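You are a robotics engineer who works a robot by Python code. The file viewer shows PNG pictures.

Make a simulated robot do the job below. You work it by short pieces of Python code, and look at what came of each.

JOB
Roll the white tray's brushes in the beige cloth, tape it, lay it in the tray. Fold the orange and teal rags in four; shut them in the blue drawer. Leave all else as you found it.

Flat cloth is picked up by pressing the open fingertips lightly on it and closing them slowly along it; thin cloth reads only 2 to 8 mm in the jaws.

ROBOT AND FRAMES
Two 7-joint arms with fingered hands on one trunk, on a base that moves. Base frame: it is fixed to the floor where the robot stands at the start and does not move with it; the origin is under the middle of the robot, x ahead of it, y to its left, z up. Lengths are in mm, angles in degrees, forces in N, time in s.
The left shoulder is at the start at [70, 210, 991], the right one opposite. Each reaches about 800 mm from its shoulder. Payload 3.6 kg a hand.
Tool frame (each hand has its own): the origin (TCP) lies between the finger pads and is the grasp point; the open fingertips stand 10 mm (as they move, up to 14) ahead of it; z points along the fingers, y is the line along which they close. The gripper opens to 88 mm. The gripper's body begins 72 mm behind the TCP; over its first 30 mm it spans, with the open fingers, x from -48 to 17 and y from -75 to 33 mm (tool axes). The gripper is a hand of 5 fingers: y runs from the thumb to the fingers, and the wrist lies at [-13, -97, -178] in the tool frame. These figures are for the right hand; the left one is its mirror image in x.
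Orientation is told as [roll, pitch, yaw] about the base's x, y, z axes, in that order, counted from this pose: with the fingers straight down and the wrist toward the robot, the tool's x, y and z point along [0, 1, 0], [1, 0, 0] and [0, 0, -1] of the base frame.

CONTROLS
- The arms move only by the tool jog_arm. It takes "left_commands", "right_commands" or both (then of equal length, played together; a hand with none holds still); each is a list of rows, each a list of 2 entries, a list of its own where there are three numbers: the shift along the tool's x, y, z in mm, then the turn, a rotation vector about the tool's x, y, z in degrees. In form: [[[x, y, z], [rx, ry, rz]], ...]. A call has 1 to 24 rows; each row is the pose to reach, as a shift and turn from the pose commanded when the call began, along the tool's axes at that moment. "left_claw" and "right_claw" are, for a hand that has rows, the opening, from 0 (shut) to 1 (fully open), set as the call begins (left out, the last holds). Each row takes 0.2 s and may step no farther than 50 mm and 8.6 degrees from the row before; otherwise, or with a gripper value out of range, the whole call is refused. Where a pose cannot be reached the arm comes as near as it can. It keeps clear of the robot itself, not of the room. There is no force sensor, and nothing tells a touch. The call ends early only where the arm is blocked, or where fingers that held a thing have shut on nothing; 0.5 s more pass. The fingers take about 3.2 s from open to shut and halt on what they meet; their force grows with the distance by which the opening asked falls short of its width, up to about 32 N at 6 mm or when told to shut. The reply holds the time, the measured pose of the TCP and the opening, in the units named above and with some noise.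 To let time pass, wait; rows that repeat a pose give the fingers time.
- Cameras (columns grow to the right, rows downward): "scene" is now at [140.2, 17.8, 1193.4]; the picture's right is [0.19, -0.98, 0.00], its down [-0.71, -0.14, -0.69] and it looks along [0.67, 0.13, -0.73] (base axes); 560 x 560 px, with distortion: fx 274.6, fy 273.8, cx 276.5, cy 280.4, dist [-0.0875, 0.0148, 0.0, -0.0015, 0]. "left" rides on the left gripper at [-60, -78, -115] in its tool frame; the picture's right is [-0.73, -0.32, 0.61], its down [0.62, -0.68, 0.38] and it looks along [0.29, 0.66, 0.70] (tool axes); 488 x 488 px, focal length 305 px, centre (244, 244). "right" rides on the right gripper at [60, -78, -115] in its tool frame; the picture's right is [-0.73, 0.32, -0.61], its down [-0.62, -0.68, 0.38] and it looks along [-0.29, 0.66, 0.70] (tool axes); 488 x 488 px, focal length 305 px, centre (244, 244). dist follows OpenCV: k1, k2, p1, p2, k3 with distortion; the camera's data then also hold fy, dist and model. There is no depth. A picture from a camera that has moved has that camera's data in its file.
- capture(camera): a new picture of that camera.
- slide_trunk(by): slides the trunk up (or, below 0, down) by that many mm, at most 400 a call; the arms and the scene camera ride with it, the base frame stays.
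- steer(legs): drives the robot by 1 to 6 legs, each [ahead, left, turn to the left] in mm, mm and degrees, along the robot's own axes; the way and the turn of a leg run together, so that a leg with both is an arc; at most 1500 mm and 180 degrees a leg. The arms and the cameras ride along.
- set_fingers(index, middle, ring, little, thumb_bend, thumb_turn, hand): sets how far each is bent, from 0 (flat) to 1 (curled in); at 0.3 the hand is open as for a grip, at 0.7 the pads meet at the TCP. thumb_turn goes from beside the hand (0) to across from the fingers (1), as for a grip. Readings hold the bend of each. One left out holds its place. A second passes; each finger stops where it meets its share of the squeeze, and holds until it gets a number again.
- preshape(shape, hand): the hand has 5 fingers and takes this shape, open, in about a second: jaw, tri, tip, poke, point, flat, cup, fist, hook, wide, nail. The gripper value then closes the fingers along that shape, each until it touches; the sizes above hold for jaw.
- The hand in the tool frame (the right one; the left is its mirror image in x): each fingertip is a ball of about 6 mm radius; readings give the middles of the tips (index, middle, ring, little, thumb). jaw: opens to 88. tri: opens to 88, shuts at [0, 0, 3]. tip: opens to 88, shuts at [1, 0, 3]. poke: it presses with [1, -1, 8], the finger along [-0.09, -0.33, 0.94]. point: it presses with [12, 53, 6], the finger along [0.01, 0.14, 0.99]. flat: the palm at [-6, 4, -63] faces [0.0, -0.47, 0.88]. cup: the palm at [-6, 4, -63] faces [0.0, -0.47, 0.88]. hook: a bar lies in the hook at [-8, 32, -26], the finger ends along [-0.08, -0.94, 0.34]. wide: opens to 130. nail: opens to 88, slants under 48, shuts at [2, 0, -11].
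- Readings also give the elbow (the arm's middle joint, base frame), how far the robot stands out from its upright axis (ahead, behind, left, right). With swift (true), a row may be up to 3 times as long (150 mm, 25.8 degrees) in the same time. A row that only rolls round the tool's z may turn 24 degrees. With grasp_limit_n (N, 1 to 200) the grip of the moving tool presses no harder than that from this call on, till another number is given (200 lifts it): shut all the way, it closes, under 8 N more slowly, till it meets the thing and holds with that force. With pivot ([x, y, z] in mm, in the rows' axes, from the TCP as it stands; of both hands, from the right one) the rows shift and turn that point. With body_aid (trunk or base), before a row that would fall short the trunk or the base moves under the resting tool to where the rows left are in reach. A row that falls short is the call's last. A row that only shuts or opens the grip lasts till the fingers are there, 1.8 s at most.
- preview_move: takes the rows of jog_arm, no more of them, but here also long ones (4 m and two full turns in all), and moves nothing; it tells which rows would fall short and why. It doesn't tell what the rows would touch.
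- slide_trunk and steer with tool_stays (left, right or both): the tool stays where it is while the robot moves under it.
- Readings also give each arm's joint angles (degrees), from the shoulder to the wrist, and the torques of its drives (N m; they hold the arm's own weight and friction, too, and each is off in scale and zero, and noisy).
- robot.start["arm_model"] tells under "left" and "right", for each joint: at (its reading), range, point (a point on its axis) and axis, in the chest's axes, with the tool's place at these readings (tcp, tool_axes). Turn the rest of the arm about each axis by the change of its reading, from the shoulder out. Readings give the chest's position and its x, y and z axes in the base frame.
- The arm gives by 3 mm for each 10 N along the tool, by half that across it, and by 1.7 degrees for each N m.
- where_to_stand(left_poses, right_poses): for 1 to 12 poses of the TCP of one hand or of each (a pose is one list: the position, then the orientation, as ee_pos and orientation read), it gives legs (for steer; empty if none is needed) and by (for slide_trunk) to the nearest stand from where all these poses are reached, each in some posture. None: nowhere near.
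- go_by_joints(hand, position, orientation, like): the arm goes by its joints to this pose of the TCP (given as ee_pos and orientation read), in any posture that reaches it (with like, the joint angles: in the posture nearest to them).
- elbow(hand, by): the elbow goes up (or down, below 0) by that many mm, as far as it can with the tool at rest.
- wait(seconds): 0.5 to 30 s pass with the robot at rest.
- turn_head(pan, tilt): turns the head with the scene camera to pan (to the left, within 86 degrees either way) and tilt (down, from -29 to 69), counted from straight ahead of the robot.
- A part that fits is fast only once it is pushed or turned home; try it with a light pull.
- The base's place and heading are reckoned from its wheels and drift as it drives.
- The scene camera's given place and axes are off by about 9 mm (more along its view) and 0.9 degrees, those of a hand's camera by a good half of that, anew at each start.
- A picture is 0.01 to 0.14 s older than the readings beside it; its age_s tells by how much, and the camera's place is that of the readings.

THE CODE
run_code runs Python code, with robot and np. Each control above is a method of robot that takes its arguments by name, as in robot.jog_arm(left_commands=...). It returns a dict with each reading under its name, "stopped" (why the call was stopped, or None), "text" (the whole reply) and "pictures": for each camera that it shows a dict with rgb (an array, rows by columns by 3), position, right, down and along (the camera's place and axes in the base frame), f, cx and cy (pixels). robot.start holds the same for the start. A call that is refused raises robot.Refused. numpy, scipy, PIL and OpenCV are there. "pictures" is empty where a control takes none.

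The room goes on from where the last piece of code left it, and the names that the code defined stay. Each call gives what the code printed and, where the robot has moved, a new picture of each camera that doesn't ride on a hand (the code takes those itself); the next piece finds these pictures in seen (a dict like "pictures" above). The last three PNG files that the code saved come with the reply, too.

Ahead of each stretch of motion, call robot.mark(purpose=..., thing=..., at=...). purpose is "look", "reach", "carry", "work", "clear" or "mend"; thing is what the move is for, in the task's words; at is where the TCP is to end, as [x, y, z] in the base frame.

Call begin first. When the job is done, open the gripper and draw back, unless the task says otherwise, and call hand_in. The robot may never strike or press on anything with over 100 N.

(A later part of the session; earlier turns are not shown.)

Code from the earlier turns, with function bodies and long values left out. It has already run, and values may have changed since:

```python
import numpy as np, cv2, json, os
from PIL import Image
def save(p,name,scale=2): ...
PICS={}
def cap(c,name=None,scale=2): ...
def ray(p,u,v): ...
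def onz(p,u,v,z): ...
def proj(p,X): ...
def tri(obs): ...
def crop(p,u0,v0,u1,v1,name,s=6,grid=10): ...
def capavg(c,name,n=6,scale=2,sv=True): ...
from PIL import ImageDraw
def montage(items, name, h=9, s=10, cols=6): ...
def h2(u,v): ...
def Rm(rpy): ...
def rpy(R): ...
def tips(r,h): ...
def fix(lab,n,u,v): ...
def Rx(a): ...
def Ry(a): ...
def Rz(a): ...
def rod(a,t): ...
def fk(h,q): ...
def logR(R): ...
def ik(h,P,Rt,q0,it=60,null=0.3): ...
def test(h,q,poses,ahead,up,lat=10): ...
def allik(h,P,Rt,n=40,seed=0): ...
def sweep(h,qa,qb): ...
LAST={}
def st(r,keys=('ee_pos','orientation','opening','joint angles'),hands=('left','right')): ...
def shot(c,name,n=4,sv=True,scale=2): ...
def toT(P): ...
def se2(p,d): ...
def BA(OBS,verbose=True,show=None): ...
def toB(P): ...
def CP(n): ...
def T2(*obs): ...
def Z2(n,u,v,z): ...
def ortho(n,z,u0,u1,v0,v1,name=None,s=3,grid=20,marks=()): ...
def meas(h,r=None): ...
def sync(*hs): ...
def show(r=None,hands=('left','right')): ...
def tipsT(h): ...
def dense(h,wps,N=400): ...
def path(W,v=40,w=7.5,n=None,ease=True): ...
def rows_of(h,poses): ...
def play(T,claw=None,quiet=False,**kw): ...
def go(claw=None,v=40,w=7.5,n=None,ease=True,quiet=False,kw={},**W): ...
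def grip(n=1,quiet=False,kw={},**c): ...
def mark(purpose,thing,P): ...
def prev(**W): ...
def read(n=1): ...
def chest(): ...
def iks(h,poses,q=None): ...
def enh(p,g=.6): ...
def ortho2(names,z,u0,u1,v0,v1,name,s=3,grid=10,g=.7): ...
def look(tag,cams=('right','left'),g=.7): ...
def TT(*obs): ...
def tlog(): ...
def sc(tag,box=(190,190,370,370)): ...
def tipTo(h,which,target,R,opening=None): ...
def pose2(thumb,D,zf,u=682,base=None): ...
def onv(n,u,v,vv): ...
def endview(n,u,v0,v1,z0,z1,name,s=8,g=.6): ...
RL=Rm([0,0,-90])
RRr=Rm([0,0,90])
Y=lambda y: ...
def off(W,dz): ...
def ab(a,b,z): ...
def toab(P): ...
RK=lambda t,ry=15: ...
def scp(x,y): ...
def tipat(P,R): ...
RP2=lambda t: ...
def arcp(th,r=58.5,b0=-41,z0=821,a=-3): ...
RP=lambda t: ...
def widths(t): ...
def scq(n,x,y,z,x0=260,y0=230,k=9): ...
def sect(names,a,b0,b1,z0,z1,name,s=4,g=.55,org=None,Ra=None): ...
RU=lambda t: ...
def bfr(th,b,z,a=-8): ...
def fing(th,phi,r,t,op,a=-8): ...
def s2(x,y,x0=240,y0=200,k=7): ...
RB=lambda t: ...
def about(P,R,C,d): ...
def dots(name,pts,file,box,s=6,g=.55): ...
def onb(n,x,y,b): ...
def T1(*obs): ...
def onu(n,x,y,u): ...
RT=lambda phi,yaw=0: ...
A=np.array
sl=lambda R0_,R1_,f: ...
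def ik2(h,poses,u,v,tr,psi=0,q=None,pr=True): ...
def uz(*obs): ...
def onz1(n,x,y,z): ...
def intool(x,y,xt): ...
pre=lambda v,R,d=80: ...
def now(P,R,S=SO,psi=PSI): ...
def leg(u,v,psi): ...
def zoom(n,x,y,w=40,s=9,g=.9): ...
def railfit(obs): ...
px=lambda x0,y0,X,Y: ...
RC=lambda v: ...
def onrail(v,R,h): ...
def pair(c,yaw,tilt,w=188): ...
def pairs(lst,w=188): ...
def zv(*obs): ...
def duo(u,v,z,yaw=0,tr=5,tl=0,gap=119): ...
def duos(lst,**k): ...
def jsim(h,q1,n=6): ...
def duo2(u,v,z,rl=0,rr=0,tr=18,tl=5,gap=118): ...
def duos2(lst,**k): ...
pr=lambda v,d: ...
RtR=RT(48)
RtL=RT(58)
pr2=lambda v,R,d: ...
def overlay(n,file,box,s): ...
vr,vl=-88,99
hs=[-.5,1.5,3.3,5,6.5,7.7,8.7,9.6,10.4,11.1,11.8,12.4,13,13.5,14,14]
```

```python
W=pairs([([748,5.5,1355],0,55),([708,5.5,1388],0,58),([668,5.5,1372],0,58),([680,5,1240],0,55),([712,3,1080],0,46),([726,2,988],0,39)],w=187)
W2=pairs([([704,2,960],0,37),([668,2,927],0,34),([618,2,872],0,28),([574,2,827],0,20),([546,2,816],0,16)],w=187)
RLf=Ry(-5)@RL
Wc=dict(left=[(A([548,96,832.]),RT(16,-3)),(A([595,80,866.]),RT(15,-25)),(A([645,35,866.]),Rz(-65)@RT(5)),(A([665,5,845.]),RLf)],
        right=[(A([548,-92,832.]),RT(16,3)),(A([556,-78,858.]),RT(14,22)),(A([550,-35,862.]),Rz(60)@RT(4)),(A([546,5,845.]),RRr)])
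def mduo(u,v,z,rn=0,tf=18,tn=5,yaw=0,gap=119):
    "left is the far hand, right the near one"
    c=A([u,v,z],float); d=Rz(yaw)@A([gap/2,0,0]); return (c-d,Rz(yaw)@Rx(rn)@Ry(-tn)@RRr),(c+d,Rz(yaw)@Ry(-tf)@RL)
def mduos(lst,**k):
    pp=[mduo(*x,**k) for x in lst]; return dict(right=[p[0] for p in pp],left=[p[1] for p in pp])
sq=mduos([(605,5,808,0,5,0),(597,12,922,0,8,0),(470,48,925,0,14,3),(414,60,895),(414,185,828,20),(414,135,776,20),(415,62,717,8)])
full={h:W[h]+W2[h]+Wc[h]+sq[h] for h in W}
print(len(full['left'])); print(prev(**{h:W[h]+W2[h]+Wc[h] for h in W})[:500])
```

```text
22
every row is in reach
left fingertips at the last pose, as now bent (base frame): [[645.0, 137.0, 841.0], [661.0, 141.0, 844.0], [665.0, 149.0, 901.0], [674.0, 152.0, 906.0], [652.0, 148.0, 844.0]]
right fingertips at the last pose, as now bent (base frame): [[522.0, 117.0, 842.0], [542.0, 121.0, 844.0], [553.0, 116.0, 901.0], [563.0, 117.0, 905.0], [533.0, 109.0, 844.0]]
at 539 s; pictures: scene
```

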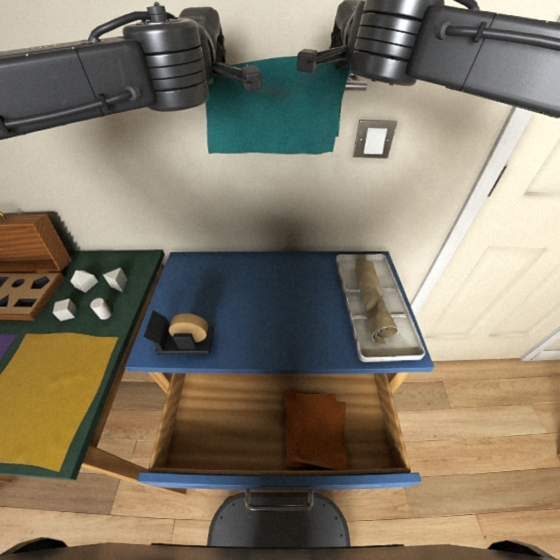

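```python
mark('carry','teal rag',W2['right'][-1][0])
go(**{h:W[h][:3] for h in W},n=12,quiet=True)
shot('scene','s130',sv=False)
go(**{h:W[h][3:] for h in W},n=14)
shot('scene','s131',sv=False)
print(toT(LAST['left_elbow']),toT(LAST['right_elbow']))
a=np.array(Image.fromarray(enh(PICS['s130'])['rgb']).crop((180,0,400,200)).resize((880,800),Image.BICUBIC)); b=np.array(Image.fromarray(enh(PICS['s131'])['rgb']).crop((170,150,390,350)).resize((880,800),Image.BICUBIC))
Image.fromarray(np.hstack([a,b])).save('c1.png')
print(prev(**{h:W2[h]+Wc[h] for h in W})[:300])
```

```text
t 546.6 stopped None
  right [724.  -92.3 987.9] [ -0.2 -38.8  -0.1] open 0.0 err [-2.  -0.8 -0.1] q [  95   34 -116  109    4  -71  110]
  left [725.9  96.6 987.5] [ -0.  -38.9   0.4] open 0.4 err [-0.1  1.1 -0.5] q [  98   31 -119  108    6  -72  113]
[ 442.8  355.  1194. ] [ 433. -353. 1184.]
every row is in reach
left fingertips at the last pose, as now bent (base frame): [[644.0, 137.0, 841.0], [661.0, 141.0, 844.0], [665.0, 149.0, 901.0], [674.0, 152.0, 906.0], [652.0, 148.0, 844.0]]
right fingertips at the last pose, as now bent (base frame): [[522.0, 117.0, 842.0], [542.0, 121.0, 84
at 547 s; pictures: scene, c1.png
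```

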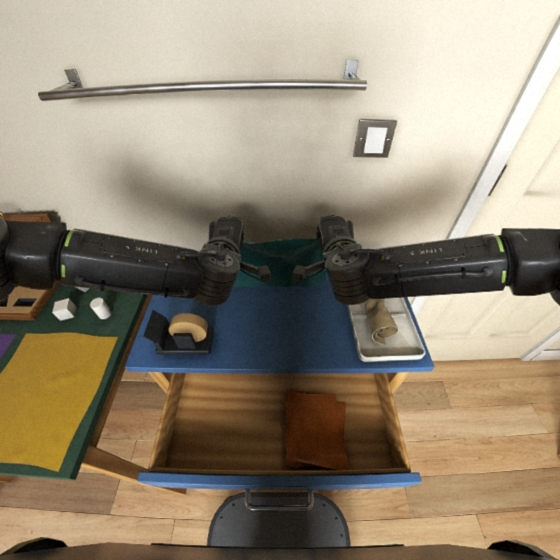

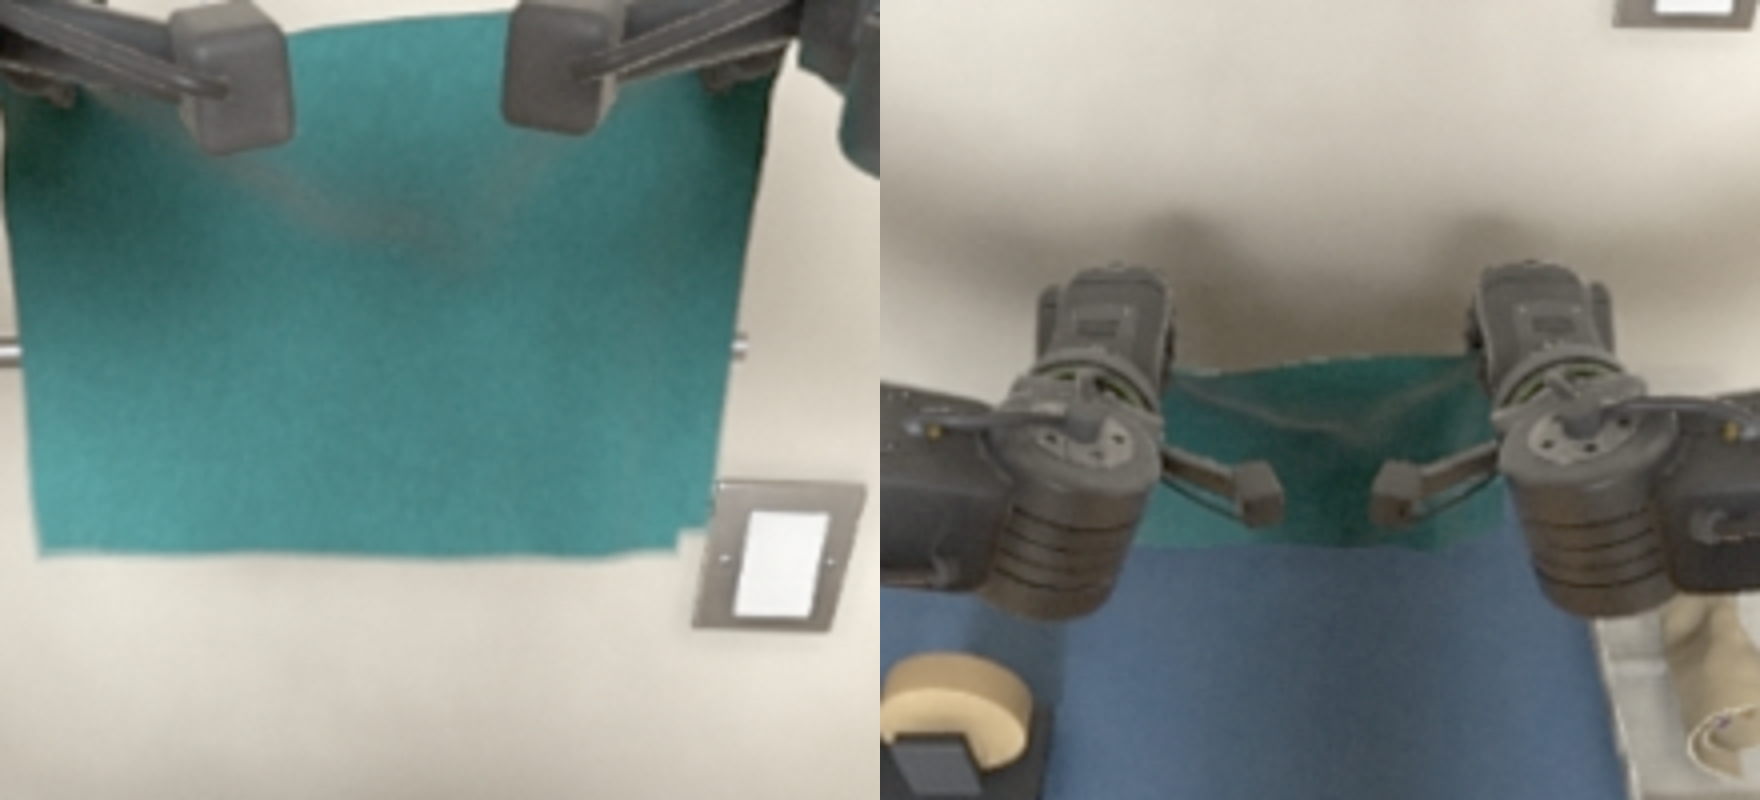

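```python
go(**W2,n=16)
mark('clear','teal rag',Wc['right'][1][0])
grip(left=22,right=22,quiet=True)
go(**{h:Wc[h][:2] for h in Wc},n=7,claw={'left':55,'right':55})
shot('scene','s132',sv=False); look('132',['right','left'])
ortho2(['s132','r132','l132'],803,500,730,-150,160,'c1.png',s=2)
```

```text
t 551.2 stopped None
  right [543.9 -91.8 817.7] [ -0.2 -15.5   0. ] open 0.0 err [-2.1 -0.3  1.7] q [  90   27 -136  125    9  -81  129]
  left [545.2  95.5 816.1] [ -0.2 -15.8   0.3] open 0.0 err [-0.8 -0.   0.1] q [  93   21 -140  124   12  -81  136]
t 554.4 stopped None
  left [594.6  80.6 865.7] [  0.  -14.9 -24.8] open 54.0 err [-0.4  0.6 -0.3] q [  95   38 -128  120    9  -49  102]
  right [554.  -78.4 858.7] [ -0.3 -13.9  21.7] open 55.6 err [-2.  -0.4  0.7] q [  89   43 -125  128    7  -58  100]
at 554 s; pictures: scene, r132.png, l132.png, c1.png
```

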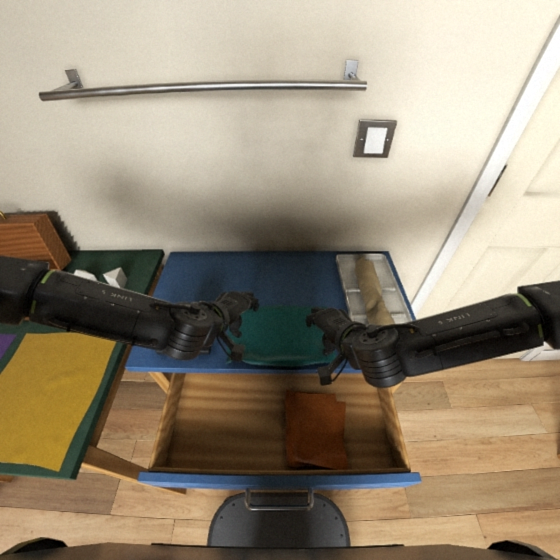

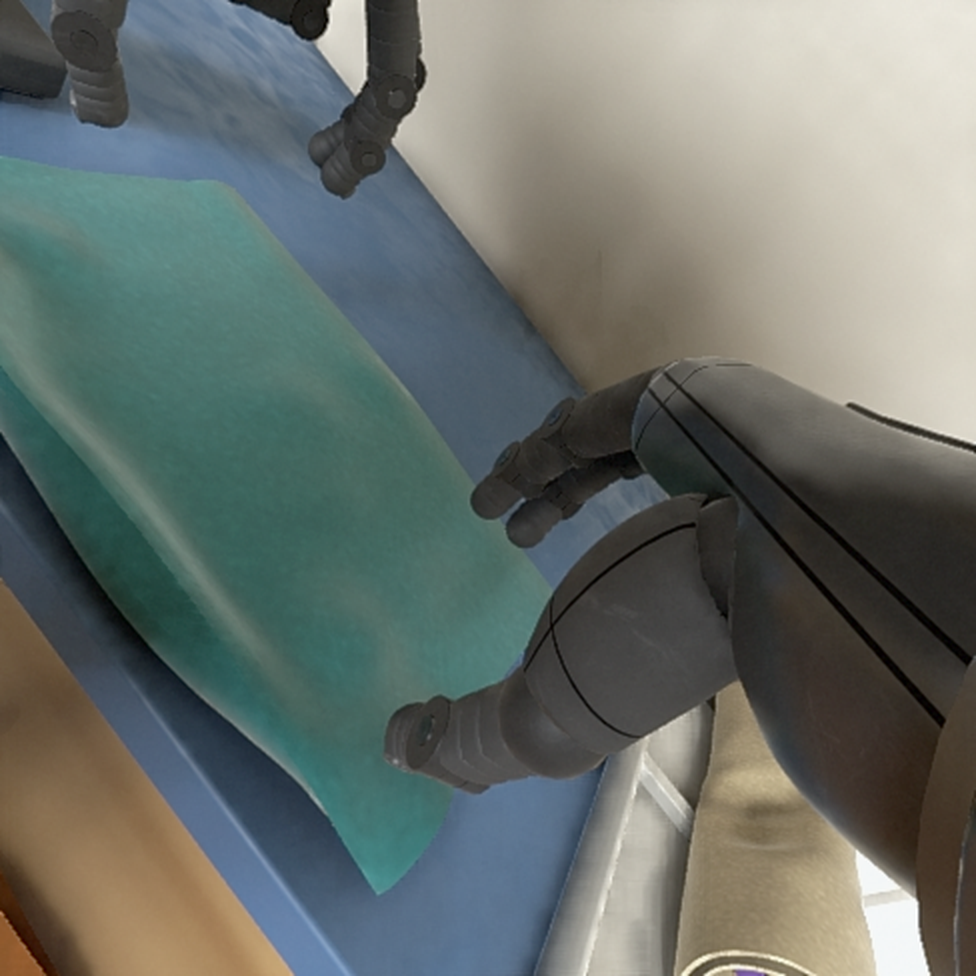

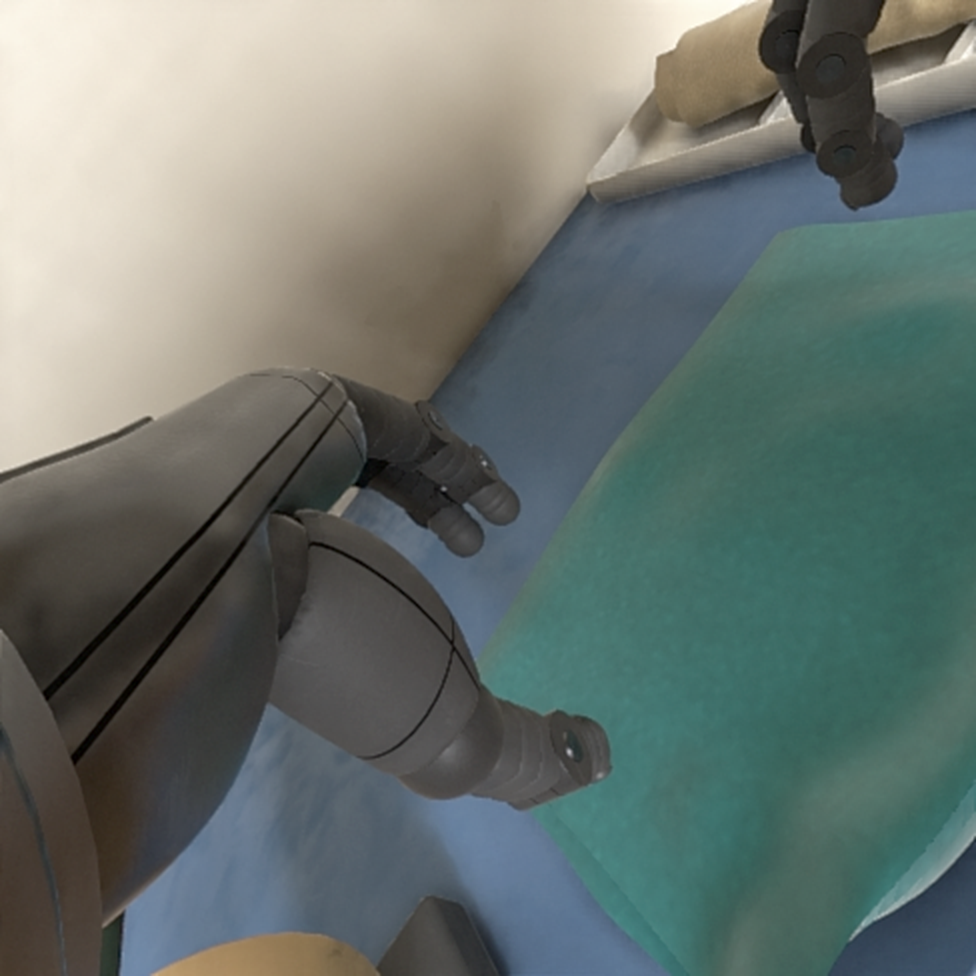

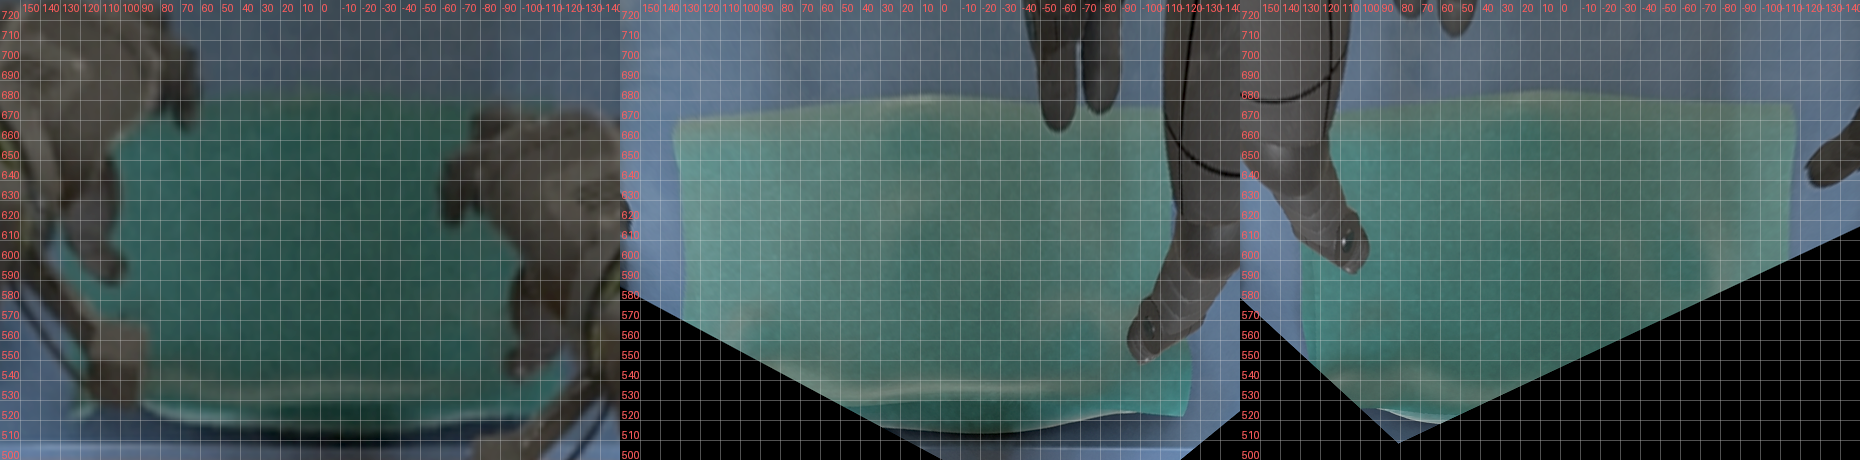

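```python
RLf=Rz(1)@Ry(-5)@RL; RRn=Rz(1)@RRr
Wd=dict(left=[(A([642,35,864.]),Rz(-65)@RT(5)),(A([659,4,845.]),RLf)],right=[(A([545,-35,862.]),Rz(60)@RT(4)),(A([535,2,845.]),RRn)])
sq=mduos([(597,3,808,0,5,0,1),(590,12,922,0,8,0),(470,48,925,0,14,3),(413,60,895),(413,185,828,20),(413,135,776,20),(413,62,717,8)],gap=124)
print(prev(**{h:Wd[h]+sq[h] for h in Wd})[:600])
mark('reach','teal rag',A([659,4,808.]))
go(**Wd,n=12)
print(toT(LAST['left_elbow']),toT(LAST['right_elbow']))
shot('scene','s133',sv=False); look('133',['right','left'])
ortho2(['r133','l133'],803,490,720,-150,170,'c1.png',s=3)
print(prev(**sq)[:600])
```

```text
every row is in reach
left fingertips at the last pose, as now bent (base frame): [[454.0, 124.0, 712.0], [467.0, 127.0, 716.0], [457.0, 165.0, 767.0], [463.0, 167.0, 776.0], [446.0, 191.0, 714.0]]
right fingertips at the last pose, as now bent (base frame): [[316.0, 164.0, 719.0], [329.0, 166.0, 721.0], [348.0, 125.0, 766.0], [358.0, 124.0, 772.0], [336.0, 100.0, 711.0]]
t 557.1 stopped None
  left [659.2   4.5 844.5] [  5.   -0.3 -88.7] open 54.0 err [ 0.2  0.5 -0.5] q [ 101    9 -142   72   -3   27   90]
  right [533.5   1.5 846. ] [ 0.2  0.1 90.7] open 55.6 err [-1.5 -0.5  1. ] q [ 110   14 -146  102    2   12   87]
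[ 472.3  246.7 1206. ] [ 457.4 -260.9 1251. ]
every row is in reach
left fingertips at the last pose, as now bent (base frame): [[454.0, 124.0, 712.0], [467.0, 127.0, 716.0], [457.0, 165.0, 767.0], [463.0, 167.0, 776.0], [446.0, 191.0, 714.0]]
right fingertips at the last pose, as now bent (base frame): [[316.0, 164.0, 719.0], [329.0, 166.0, 721.0], [348.0, 125.0, 766.0], [358.0, 124.0, 772.0], [336.0, 100.0, 711.0]]
at 557 s; pictures: scene, r133.png, l133.png, c1.png
```

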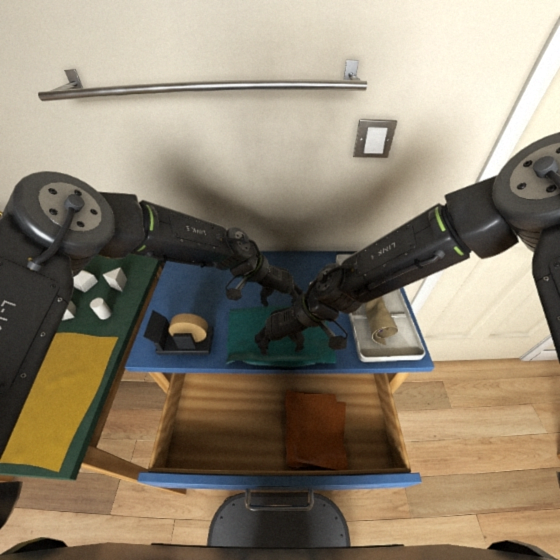

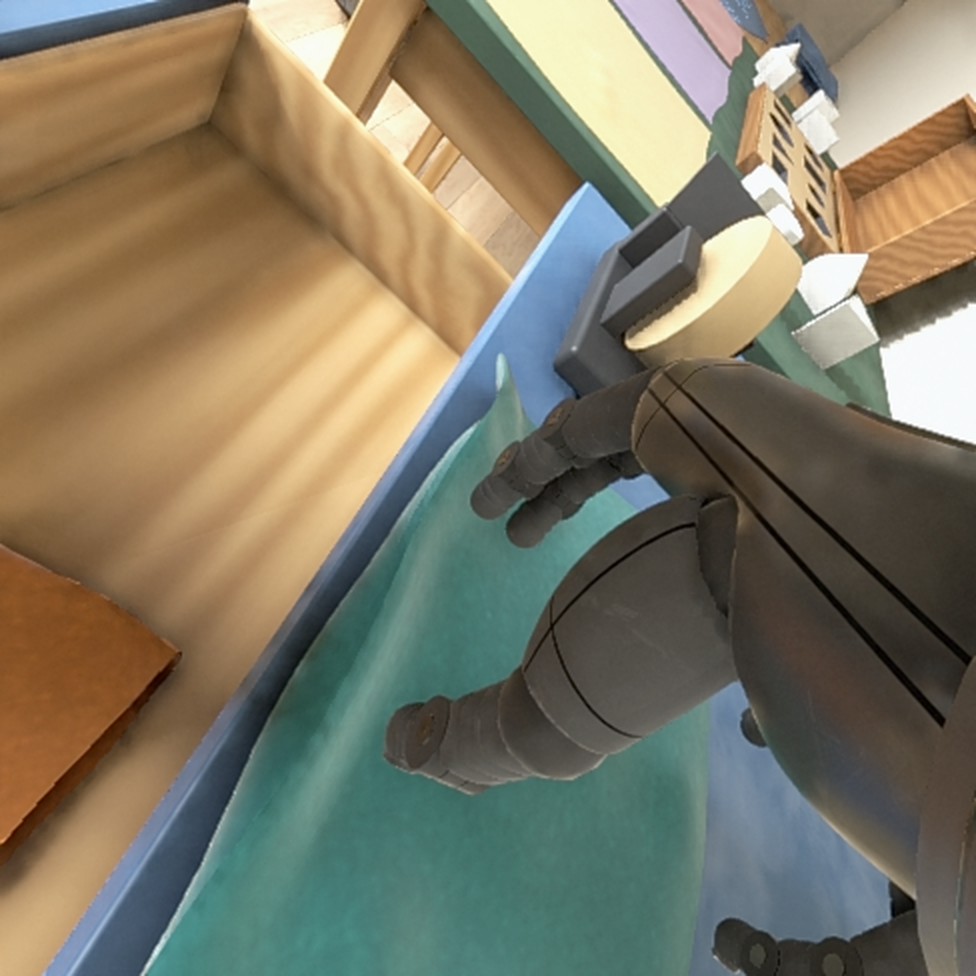

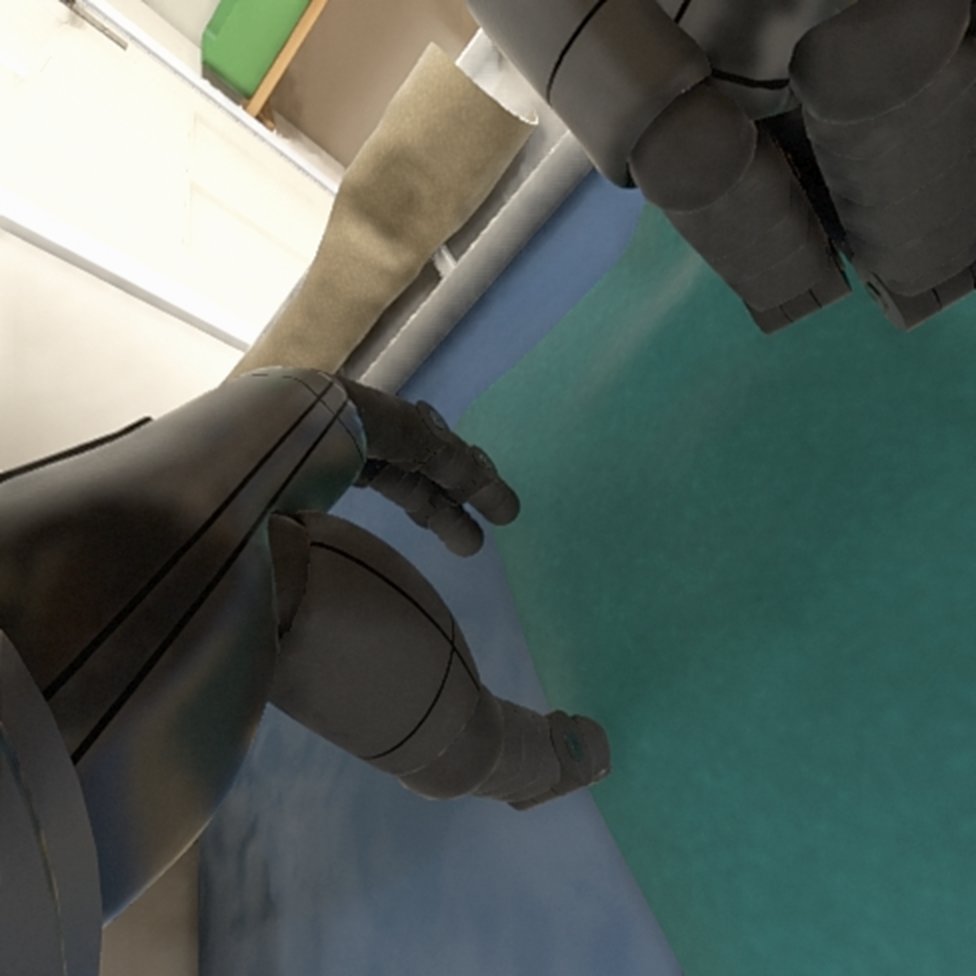

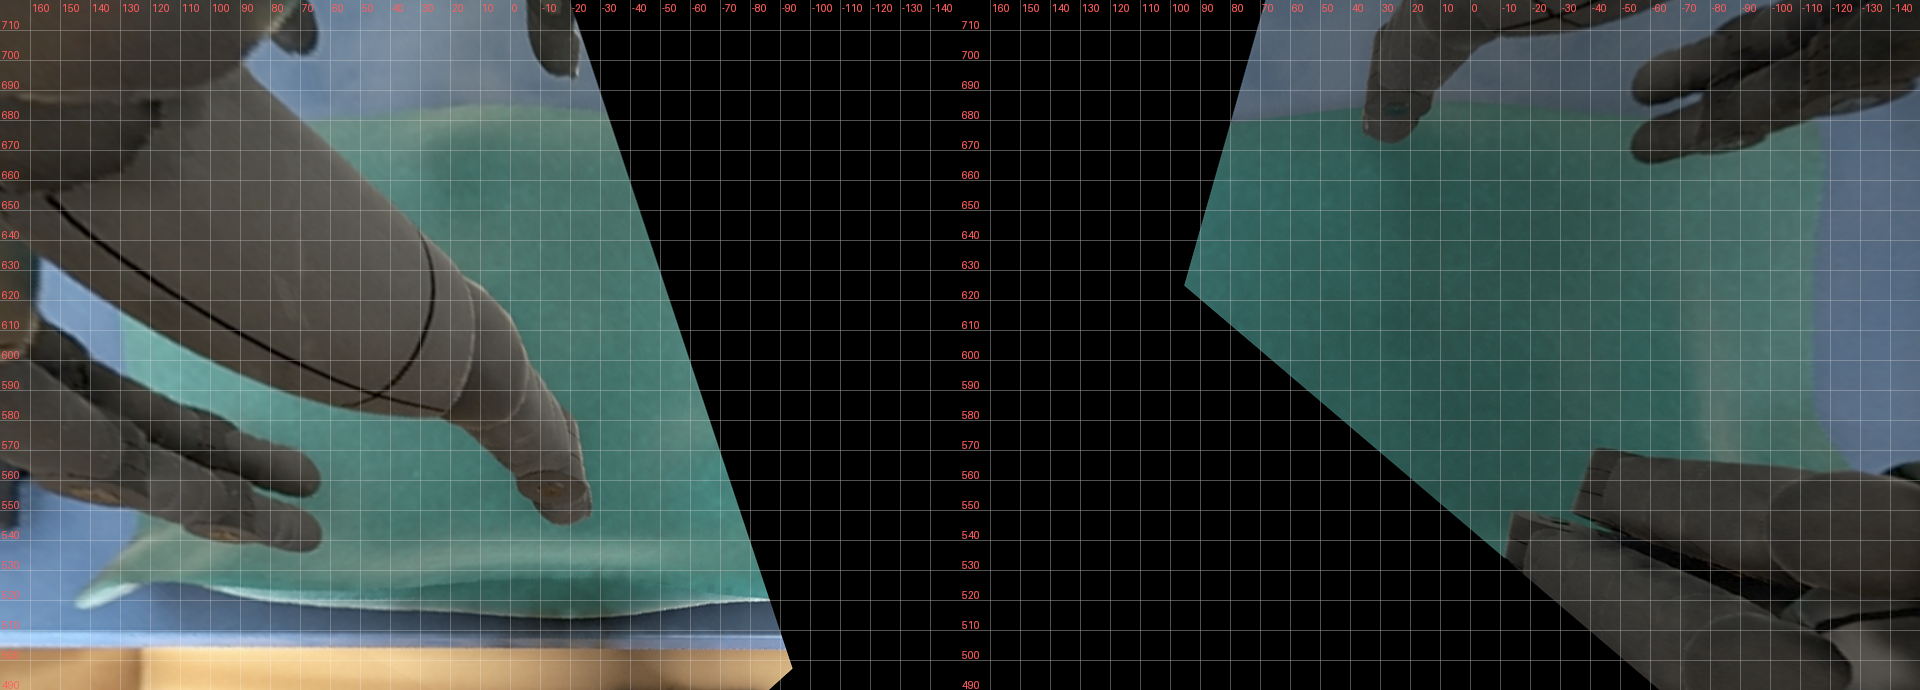

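```python
W=dict(left=[(A([659,4,808.8]),RLf)],right=[(A([536,2.5,808.3]),RRn)])
go(**W,n=6)
for h in ('right','left'): print(tipsT(h)[[0,1,4]].round(1))
mark('work','teal rag',W['left'][0][0])
grip(left=24,right=24,kw=dict(grasp_limit_n=7))
for h in ('right','left'): print(tipsT(h)[[0,1,4]].round(1))
look('134',['right','left'])
```

```text
t 558.8 stopped None
  left [659.    4.3 811.6] [  5.   -0.4 -88.6] open 54.5 err [-0.   0.3  2.8] q [  92   11 -134   67  -19   27   98]
  right [534.    2.4 810.6] [ 0.2 -0.1 90.6] open 55.4 err [-2.  -0.1  2.3] q [ 103   14 -145   98    1   11   84]
[[525.8  34.9 807.1]
 [540.7  35.8 807.7]
 [534.2 -31.  806.6]]
[[652.7 -29.1 808.3]
 [666.7 -29.1 809.4]
 [658.1  38.5 807.9]]
t 560.4 stopped None
  left [659.3   3.8 811.1] [  4.9  -0.3 -88.5] open 21.8 err [ 0.3 -0.2  2.3] q [  92   11 -134   67  -19   28   98]
  right [533.8   2.3 810.2] [ 0.3 -0.1 90.6] open 20.5 err [-2.2 -0.2  1.9] q [ 103   14 -145   98    1   11   84]
[[526.4  16.9 807.3]
 [541.6  15.6 808.4]
 [533.1 -10.3 809.4]]
[[652.8 -12.3 808.3]
 [667.1  -8.6 809.5]
 [658.   13.6 810.8]]
at 561 s; pictures: scene, r134.png, l134.png
```

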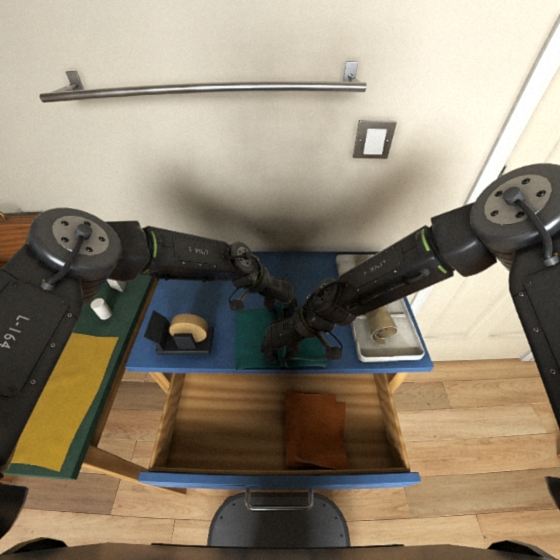

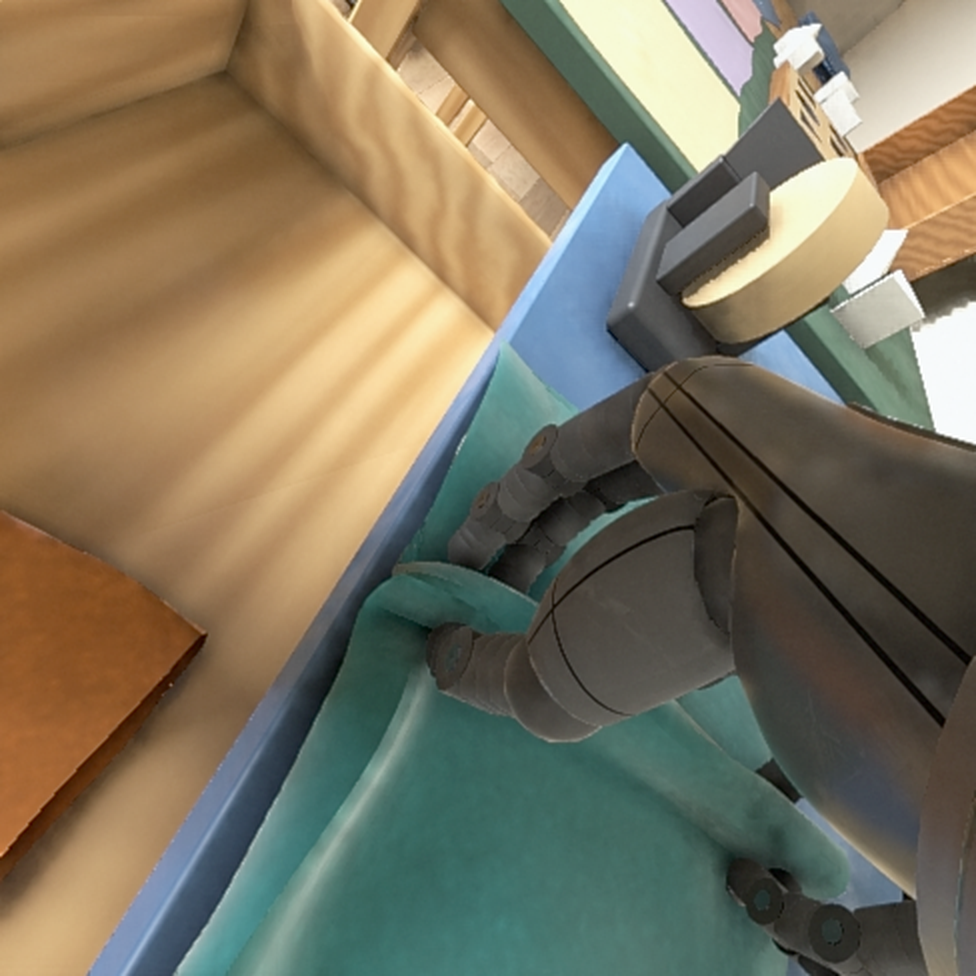

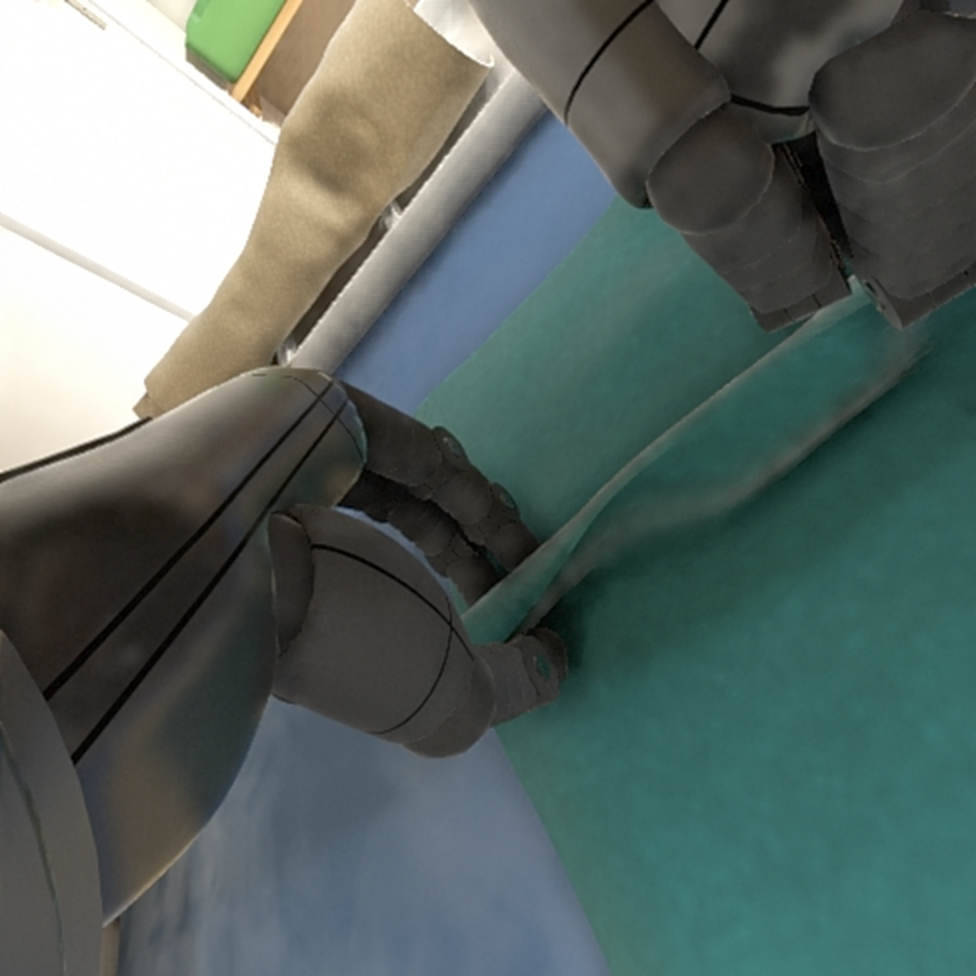

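```python
grip(left=0,right=0,kw=dict(grasp_limit_n=18))
W=mduos([(597.5,3,862,0,5,0,1)],gap=123.5)
go(**W,n=5)
look('135',['right','left'])
a=np.hstack([np.array(Image.fromarray(enh(PICS[n])['rgb']).resize((700,700),Image.BICUBIC)) for n in ('r135','l135')]); Image.fromarray(a).save('c1.png')
W=mduos([(590,12,924,0,8,0),(470,55,927,0,14,3),(413,75,895)],gap=123.5)
t=prev(**W); print(t[:300])
```

```text
t 561.6 stopped None
  left [659.2   4.1 811.2] [  4.9  -0.1 -88.5] open 11.2 err [0.2 0.1 2.4] q [  92   11 -134   67  -19   27   98]
  right [533.9   2.1 810.3] [ 0.2  0.  90.6] open 8.8 err [-2.1 -0.4  2. ] q [ 103   14 -145   98    1   11   84]
t 563.1 stopped None
  right [534.2   2.3 862.5] [ 0.3  0.  90.6] open 6.8 err [-1.5  0.4  0.5] q [ 112   14 -146  104    3   13   88]
  left [658.9   4.8 861.8] [  5.    0.  -88.6] open 4.3 err [-0.4  0.8 -0.2] q [  98   14 -131   74  -27   29  108]
every row is in reach
left fingertips at the last pose, as now bent (base frame): [[445.0, 159.0, 890.0], [461.0, 167.0, 895.0], [451.0, 175.0, 954.0], [459.0, 178.0, 961.0], [446.0, 174.0, 893.0]]
right fingertips at the last pose, as now bent (base frame): [[320.0, 151.0, 894.0], [334.0, 153.0, 89
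at 563 s; pictures: scene, r135.png, l135.png, c1.png
```

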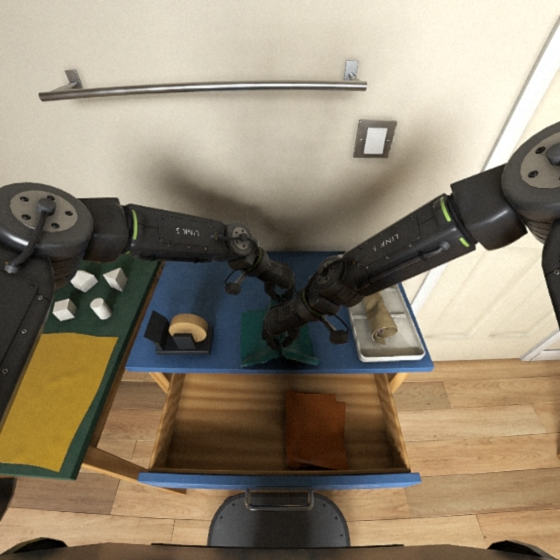

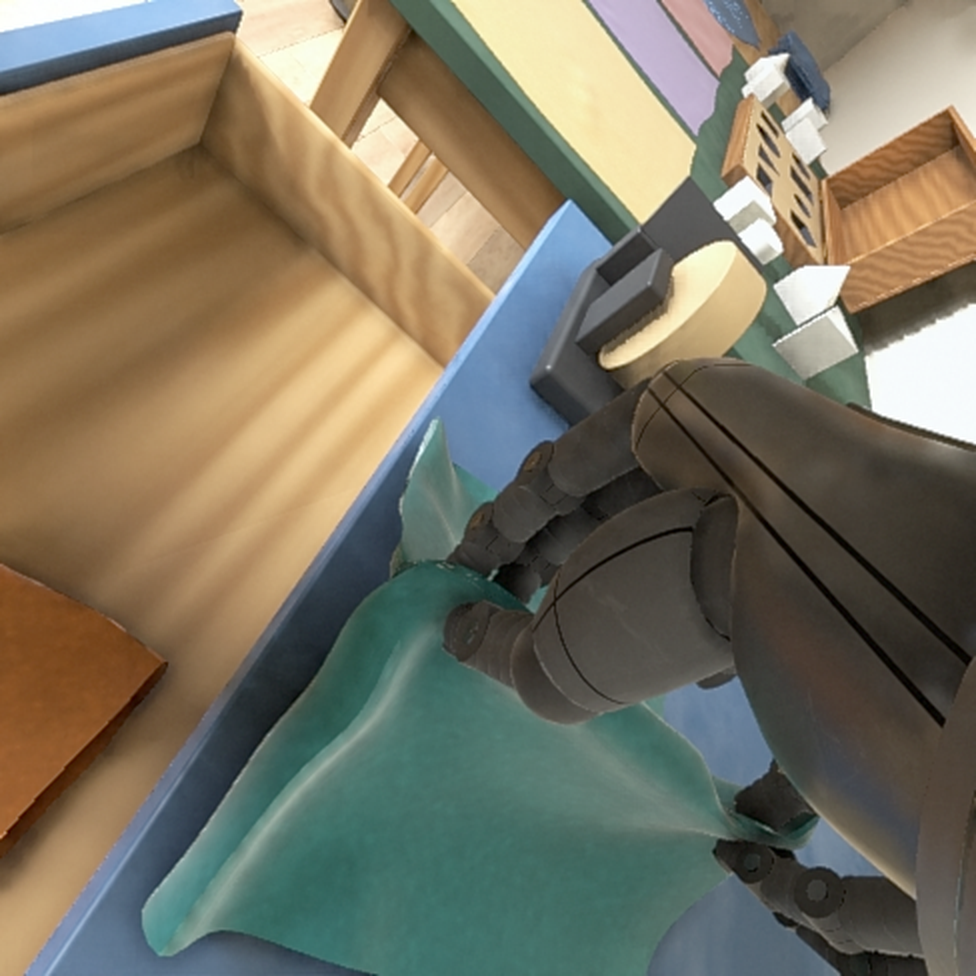

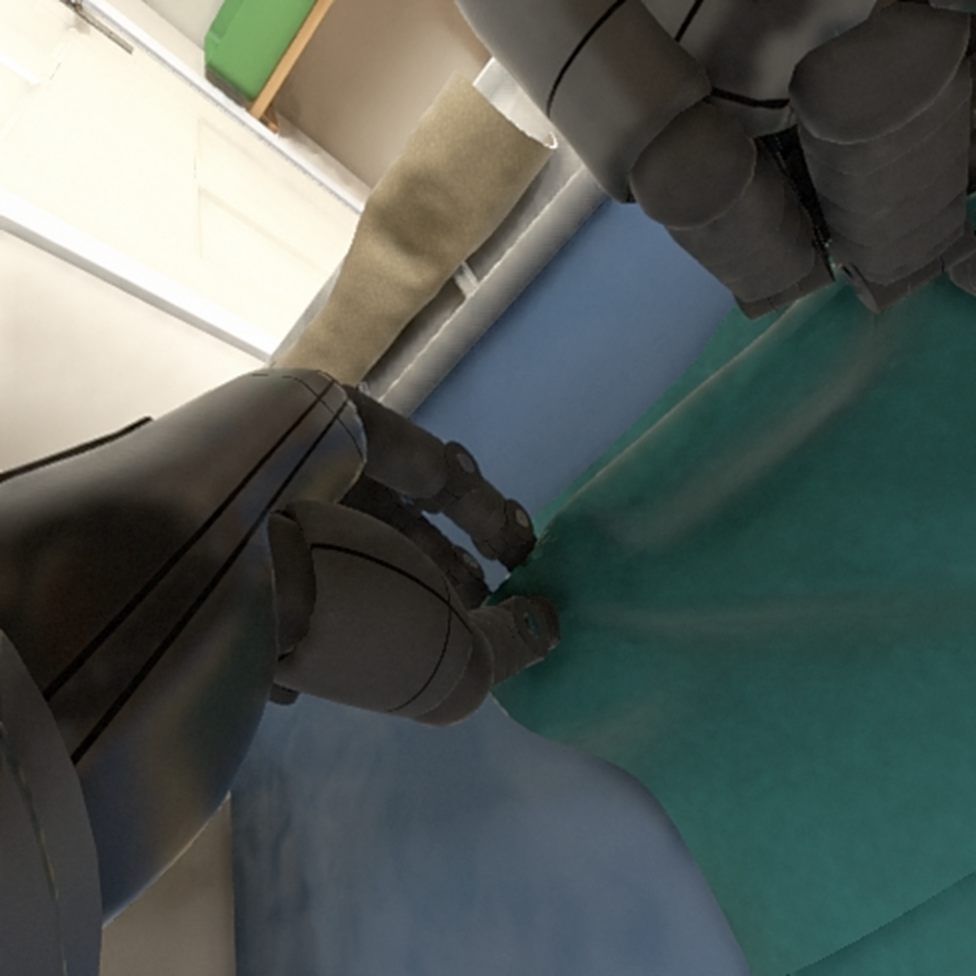

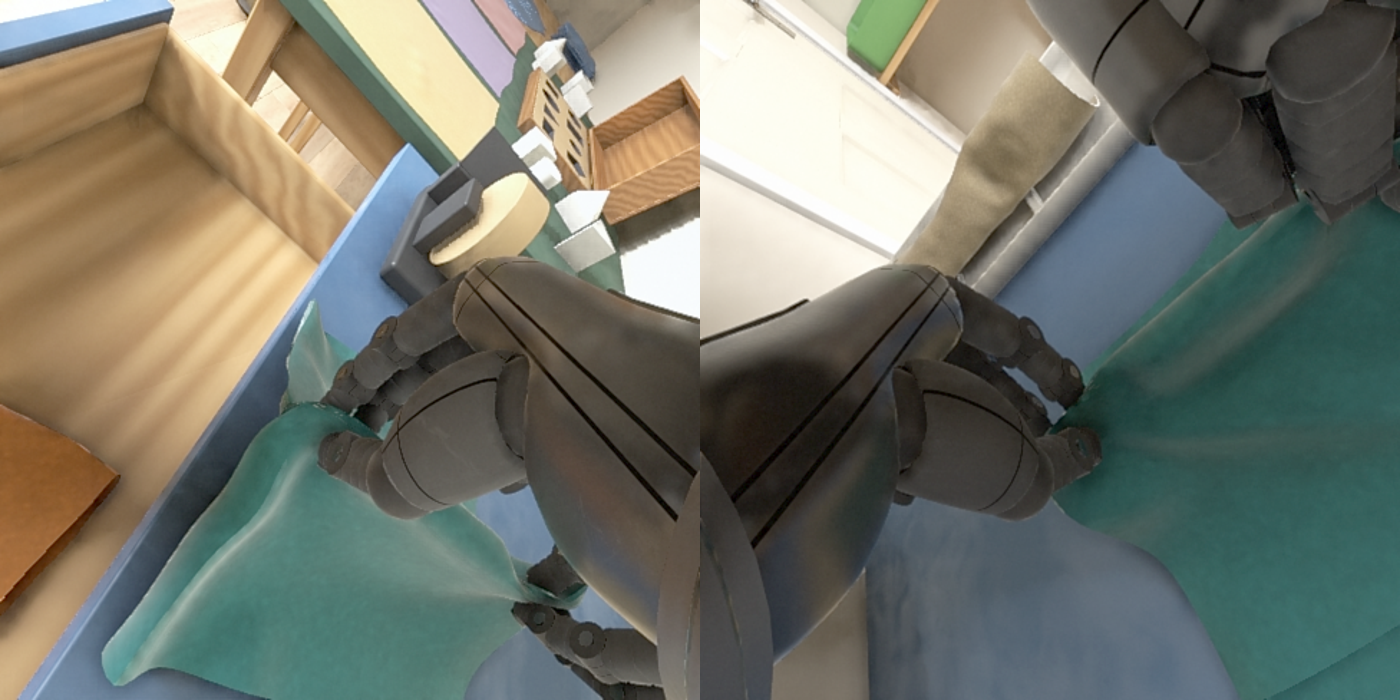

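```python
shot('scene','s135',n=10,sv=False); shot('left','l135',n=10,sv=False)
ortho2(['s135','l135','r135'],804,500,700,-110,120,'c1.png',s=3,g=.55)
```

```text
at 563 s; pictures: none, as the robot has not moved
```

View c1.png

```text
The path c1.png is not an absolute path, it should start with `/`. Maybe you meant /c1.png?
```

```python
ortho2(['s135','l135'],804,500,700,-110,120,'c2.png',s=4,g=.55)
print(Z2('l135',800,970,805),Z2('l135',975,870,805),Z2('l135',975,975,803))
```

```text
[659.8  87.6 805. ] [616.2  83.6 805. ] [628.5  97.8 803. ]
at 563 s; pictures: c2.png
```

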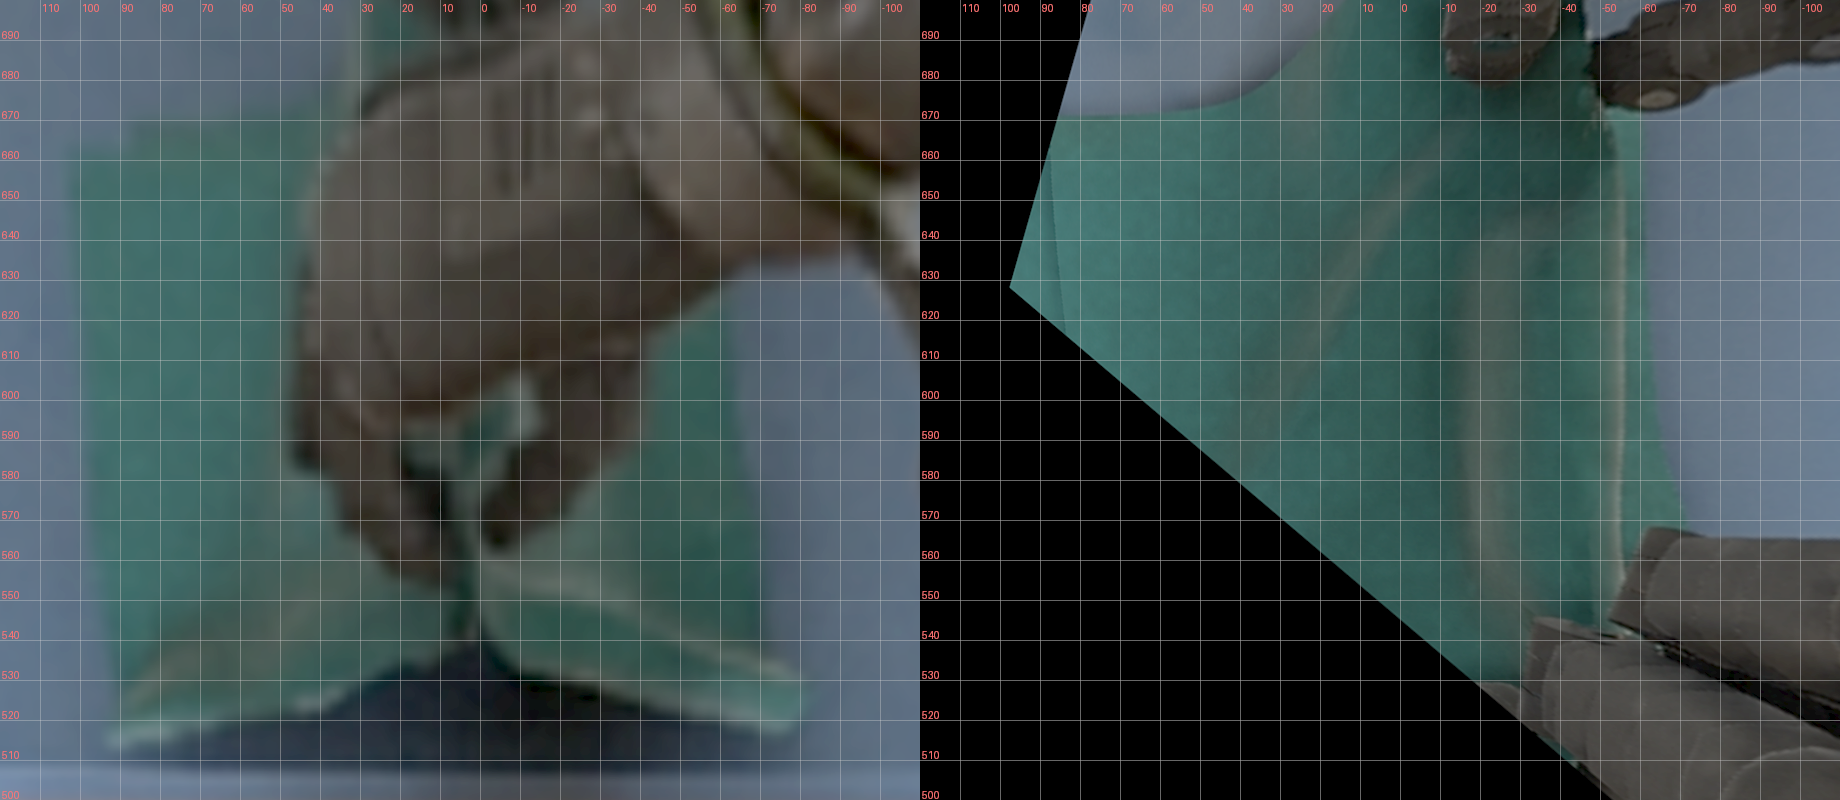

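```python
W=mduos([(590,12,930,0,8,0),(470,55,932,0,14,3),(413,100,895,8),(413,180,838,24)],gap=123.5)
t=prev(**W); print(t[:300])
if t.startswith('every'):
    mark('carry','teal rag',A([475,62,717.]))
    go(**W,n=22)
    shot('scene','s136',sv=False); look('136',['right','left']); crop(enh(PICS['s136']),120,320,320,500,'c1.png',5,0)
```

```text
every row is in reach
left fingertips at the last pose, as now bent (base frame): [[423.0, 262.0, 832.0], [439.0, 269.0, 838.0], [429.0, 278.0, 897.0], [437.0, 280.0, 903.0], [424.0, 276.0, 836.0]]
right fingertips at the last pose, as now bent (base frame): [[299.0, 255.0, 840.0], [313.0, 256.0, 84
t 569.0 stopped None
  right [350.1 181.2 839.3] [ -4.5 -23.9  89.8] open 6.7 err [-1.2  1.2  1.3] q [  73   10 -120  119   -6  -32   73]
  left [474.3 179.6 837.8] [ 17.8  -0.2 -89.7] open 4.3 err [-0.5 -0.4 -0.2] q [  80   71 -114  129 -110   26  144]
at 569 s; pictures: scene, r136.png, l136.png, c1.png
```

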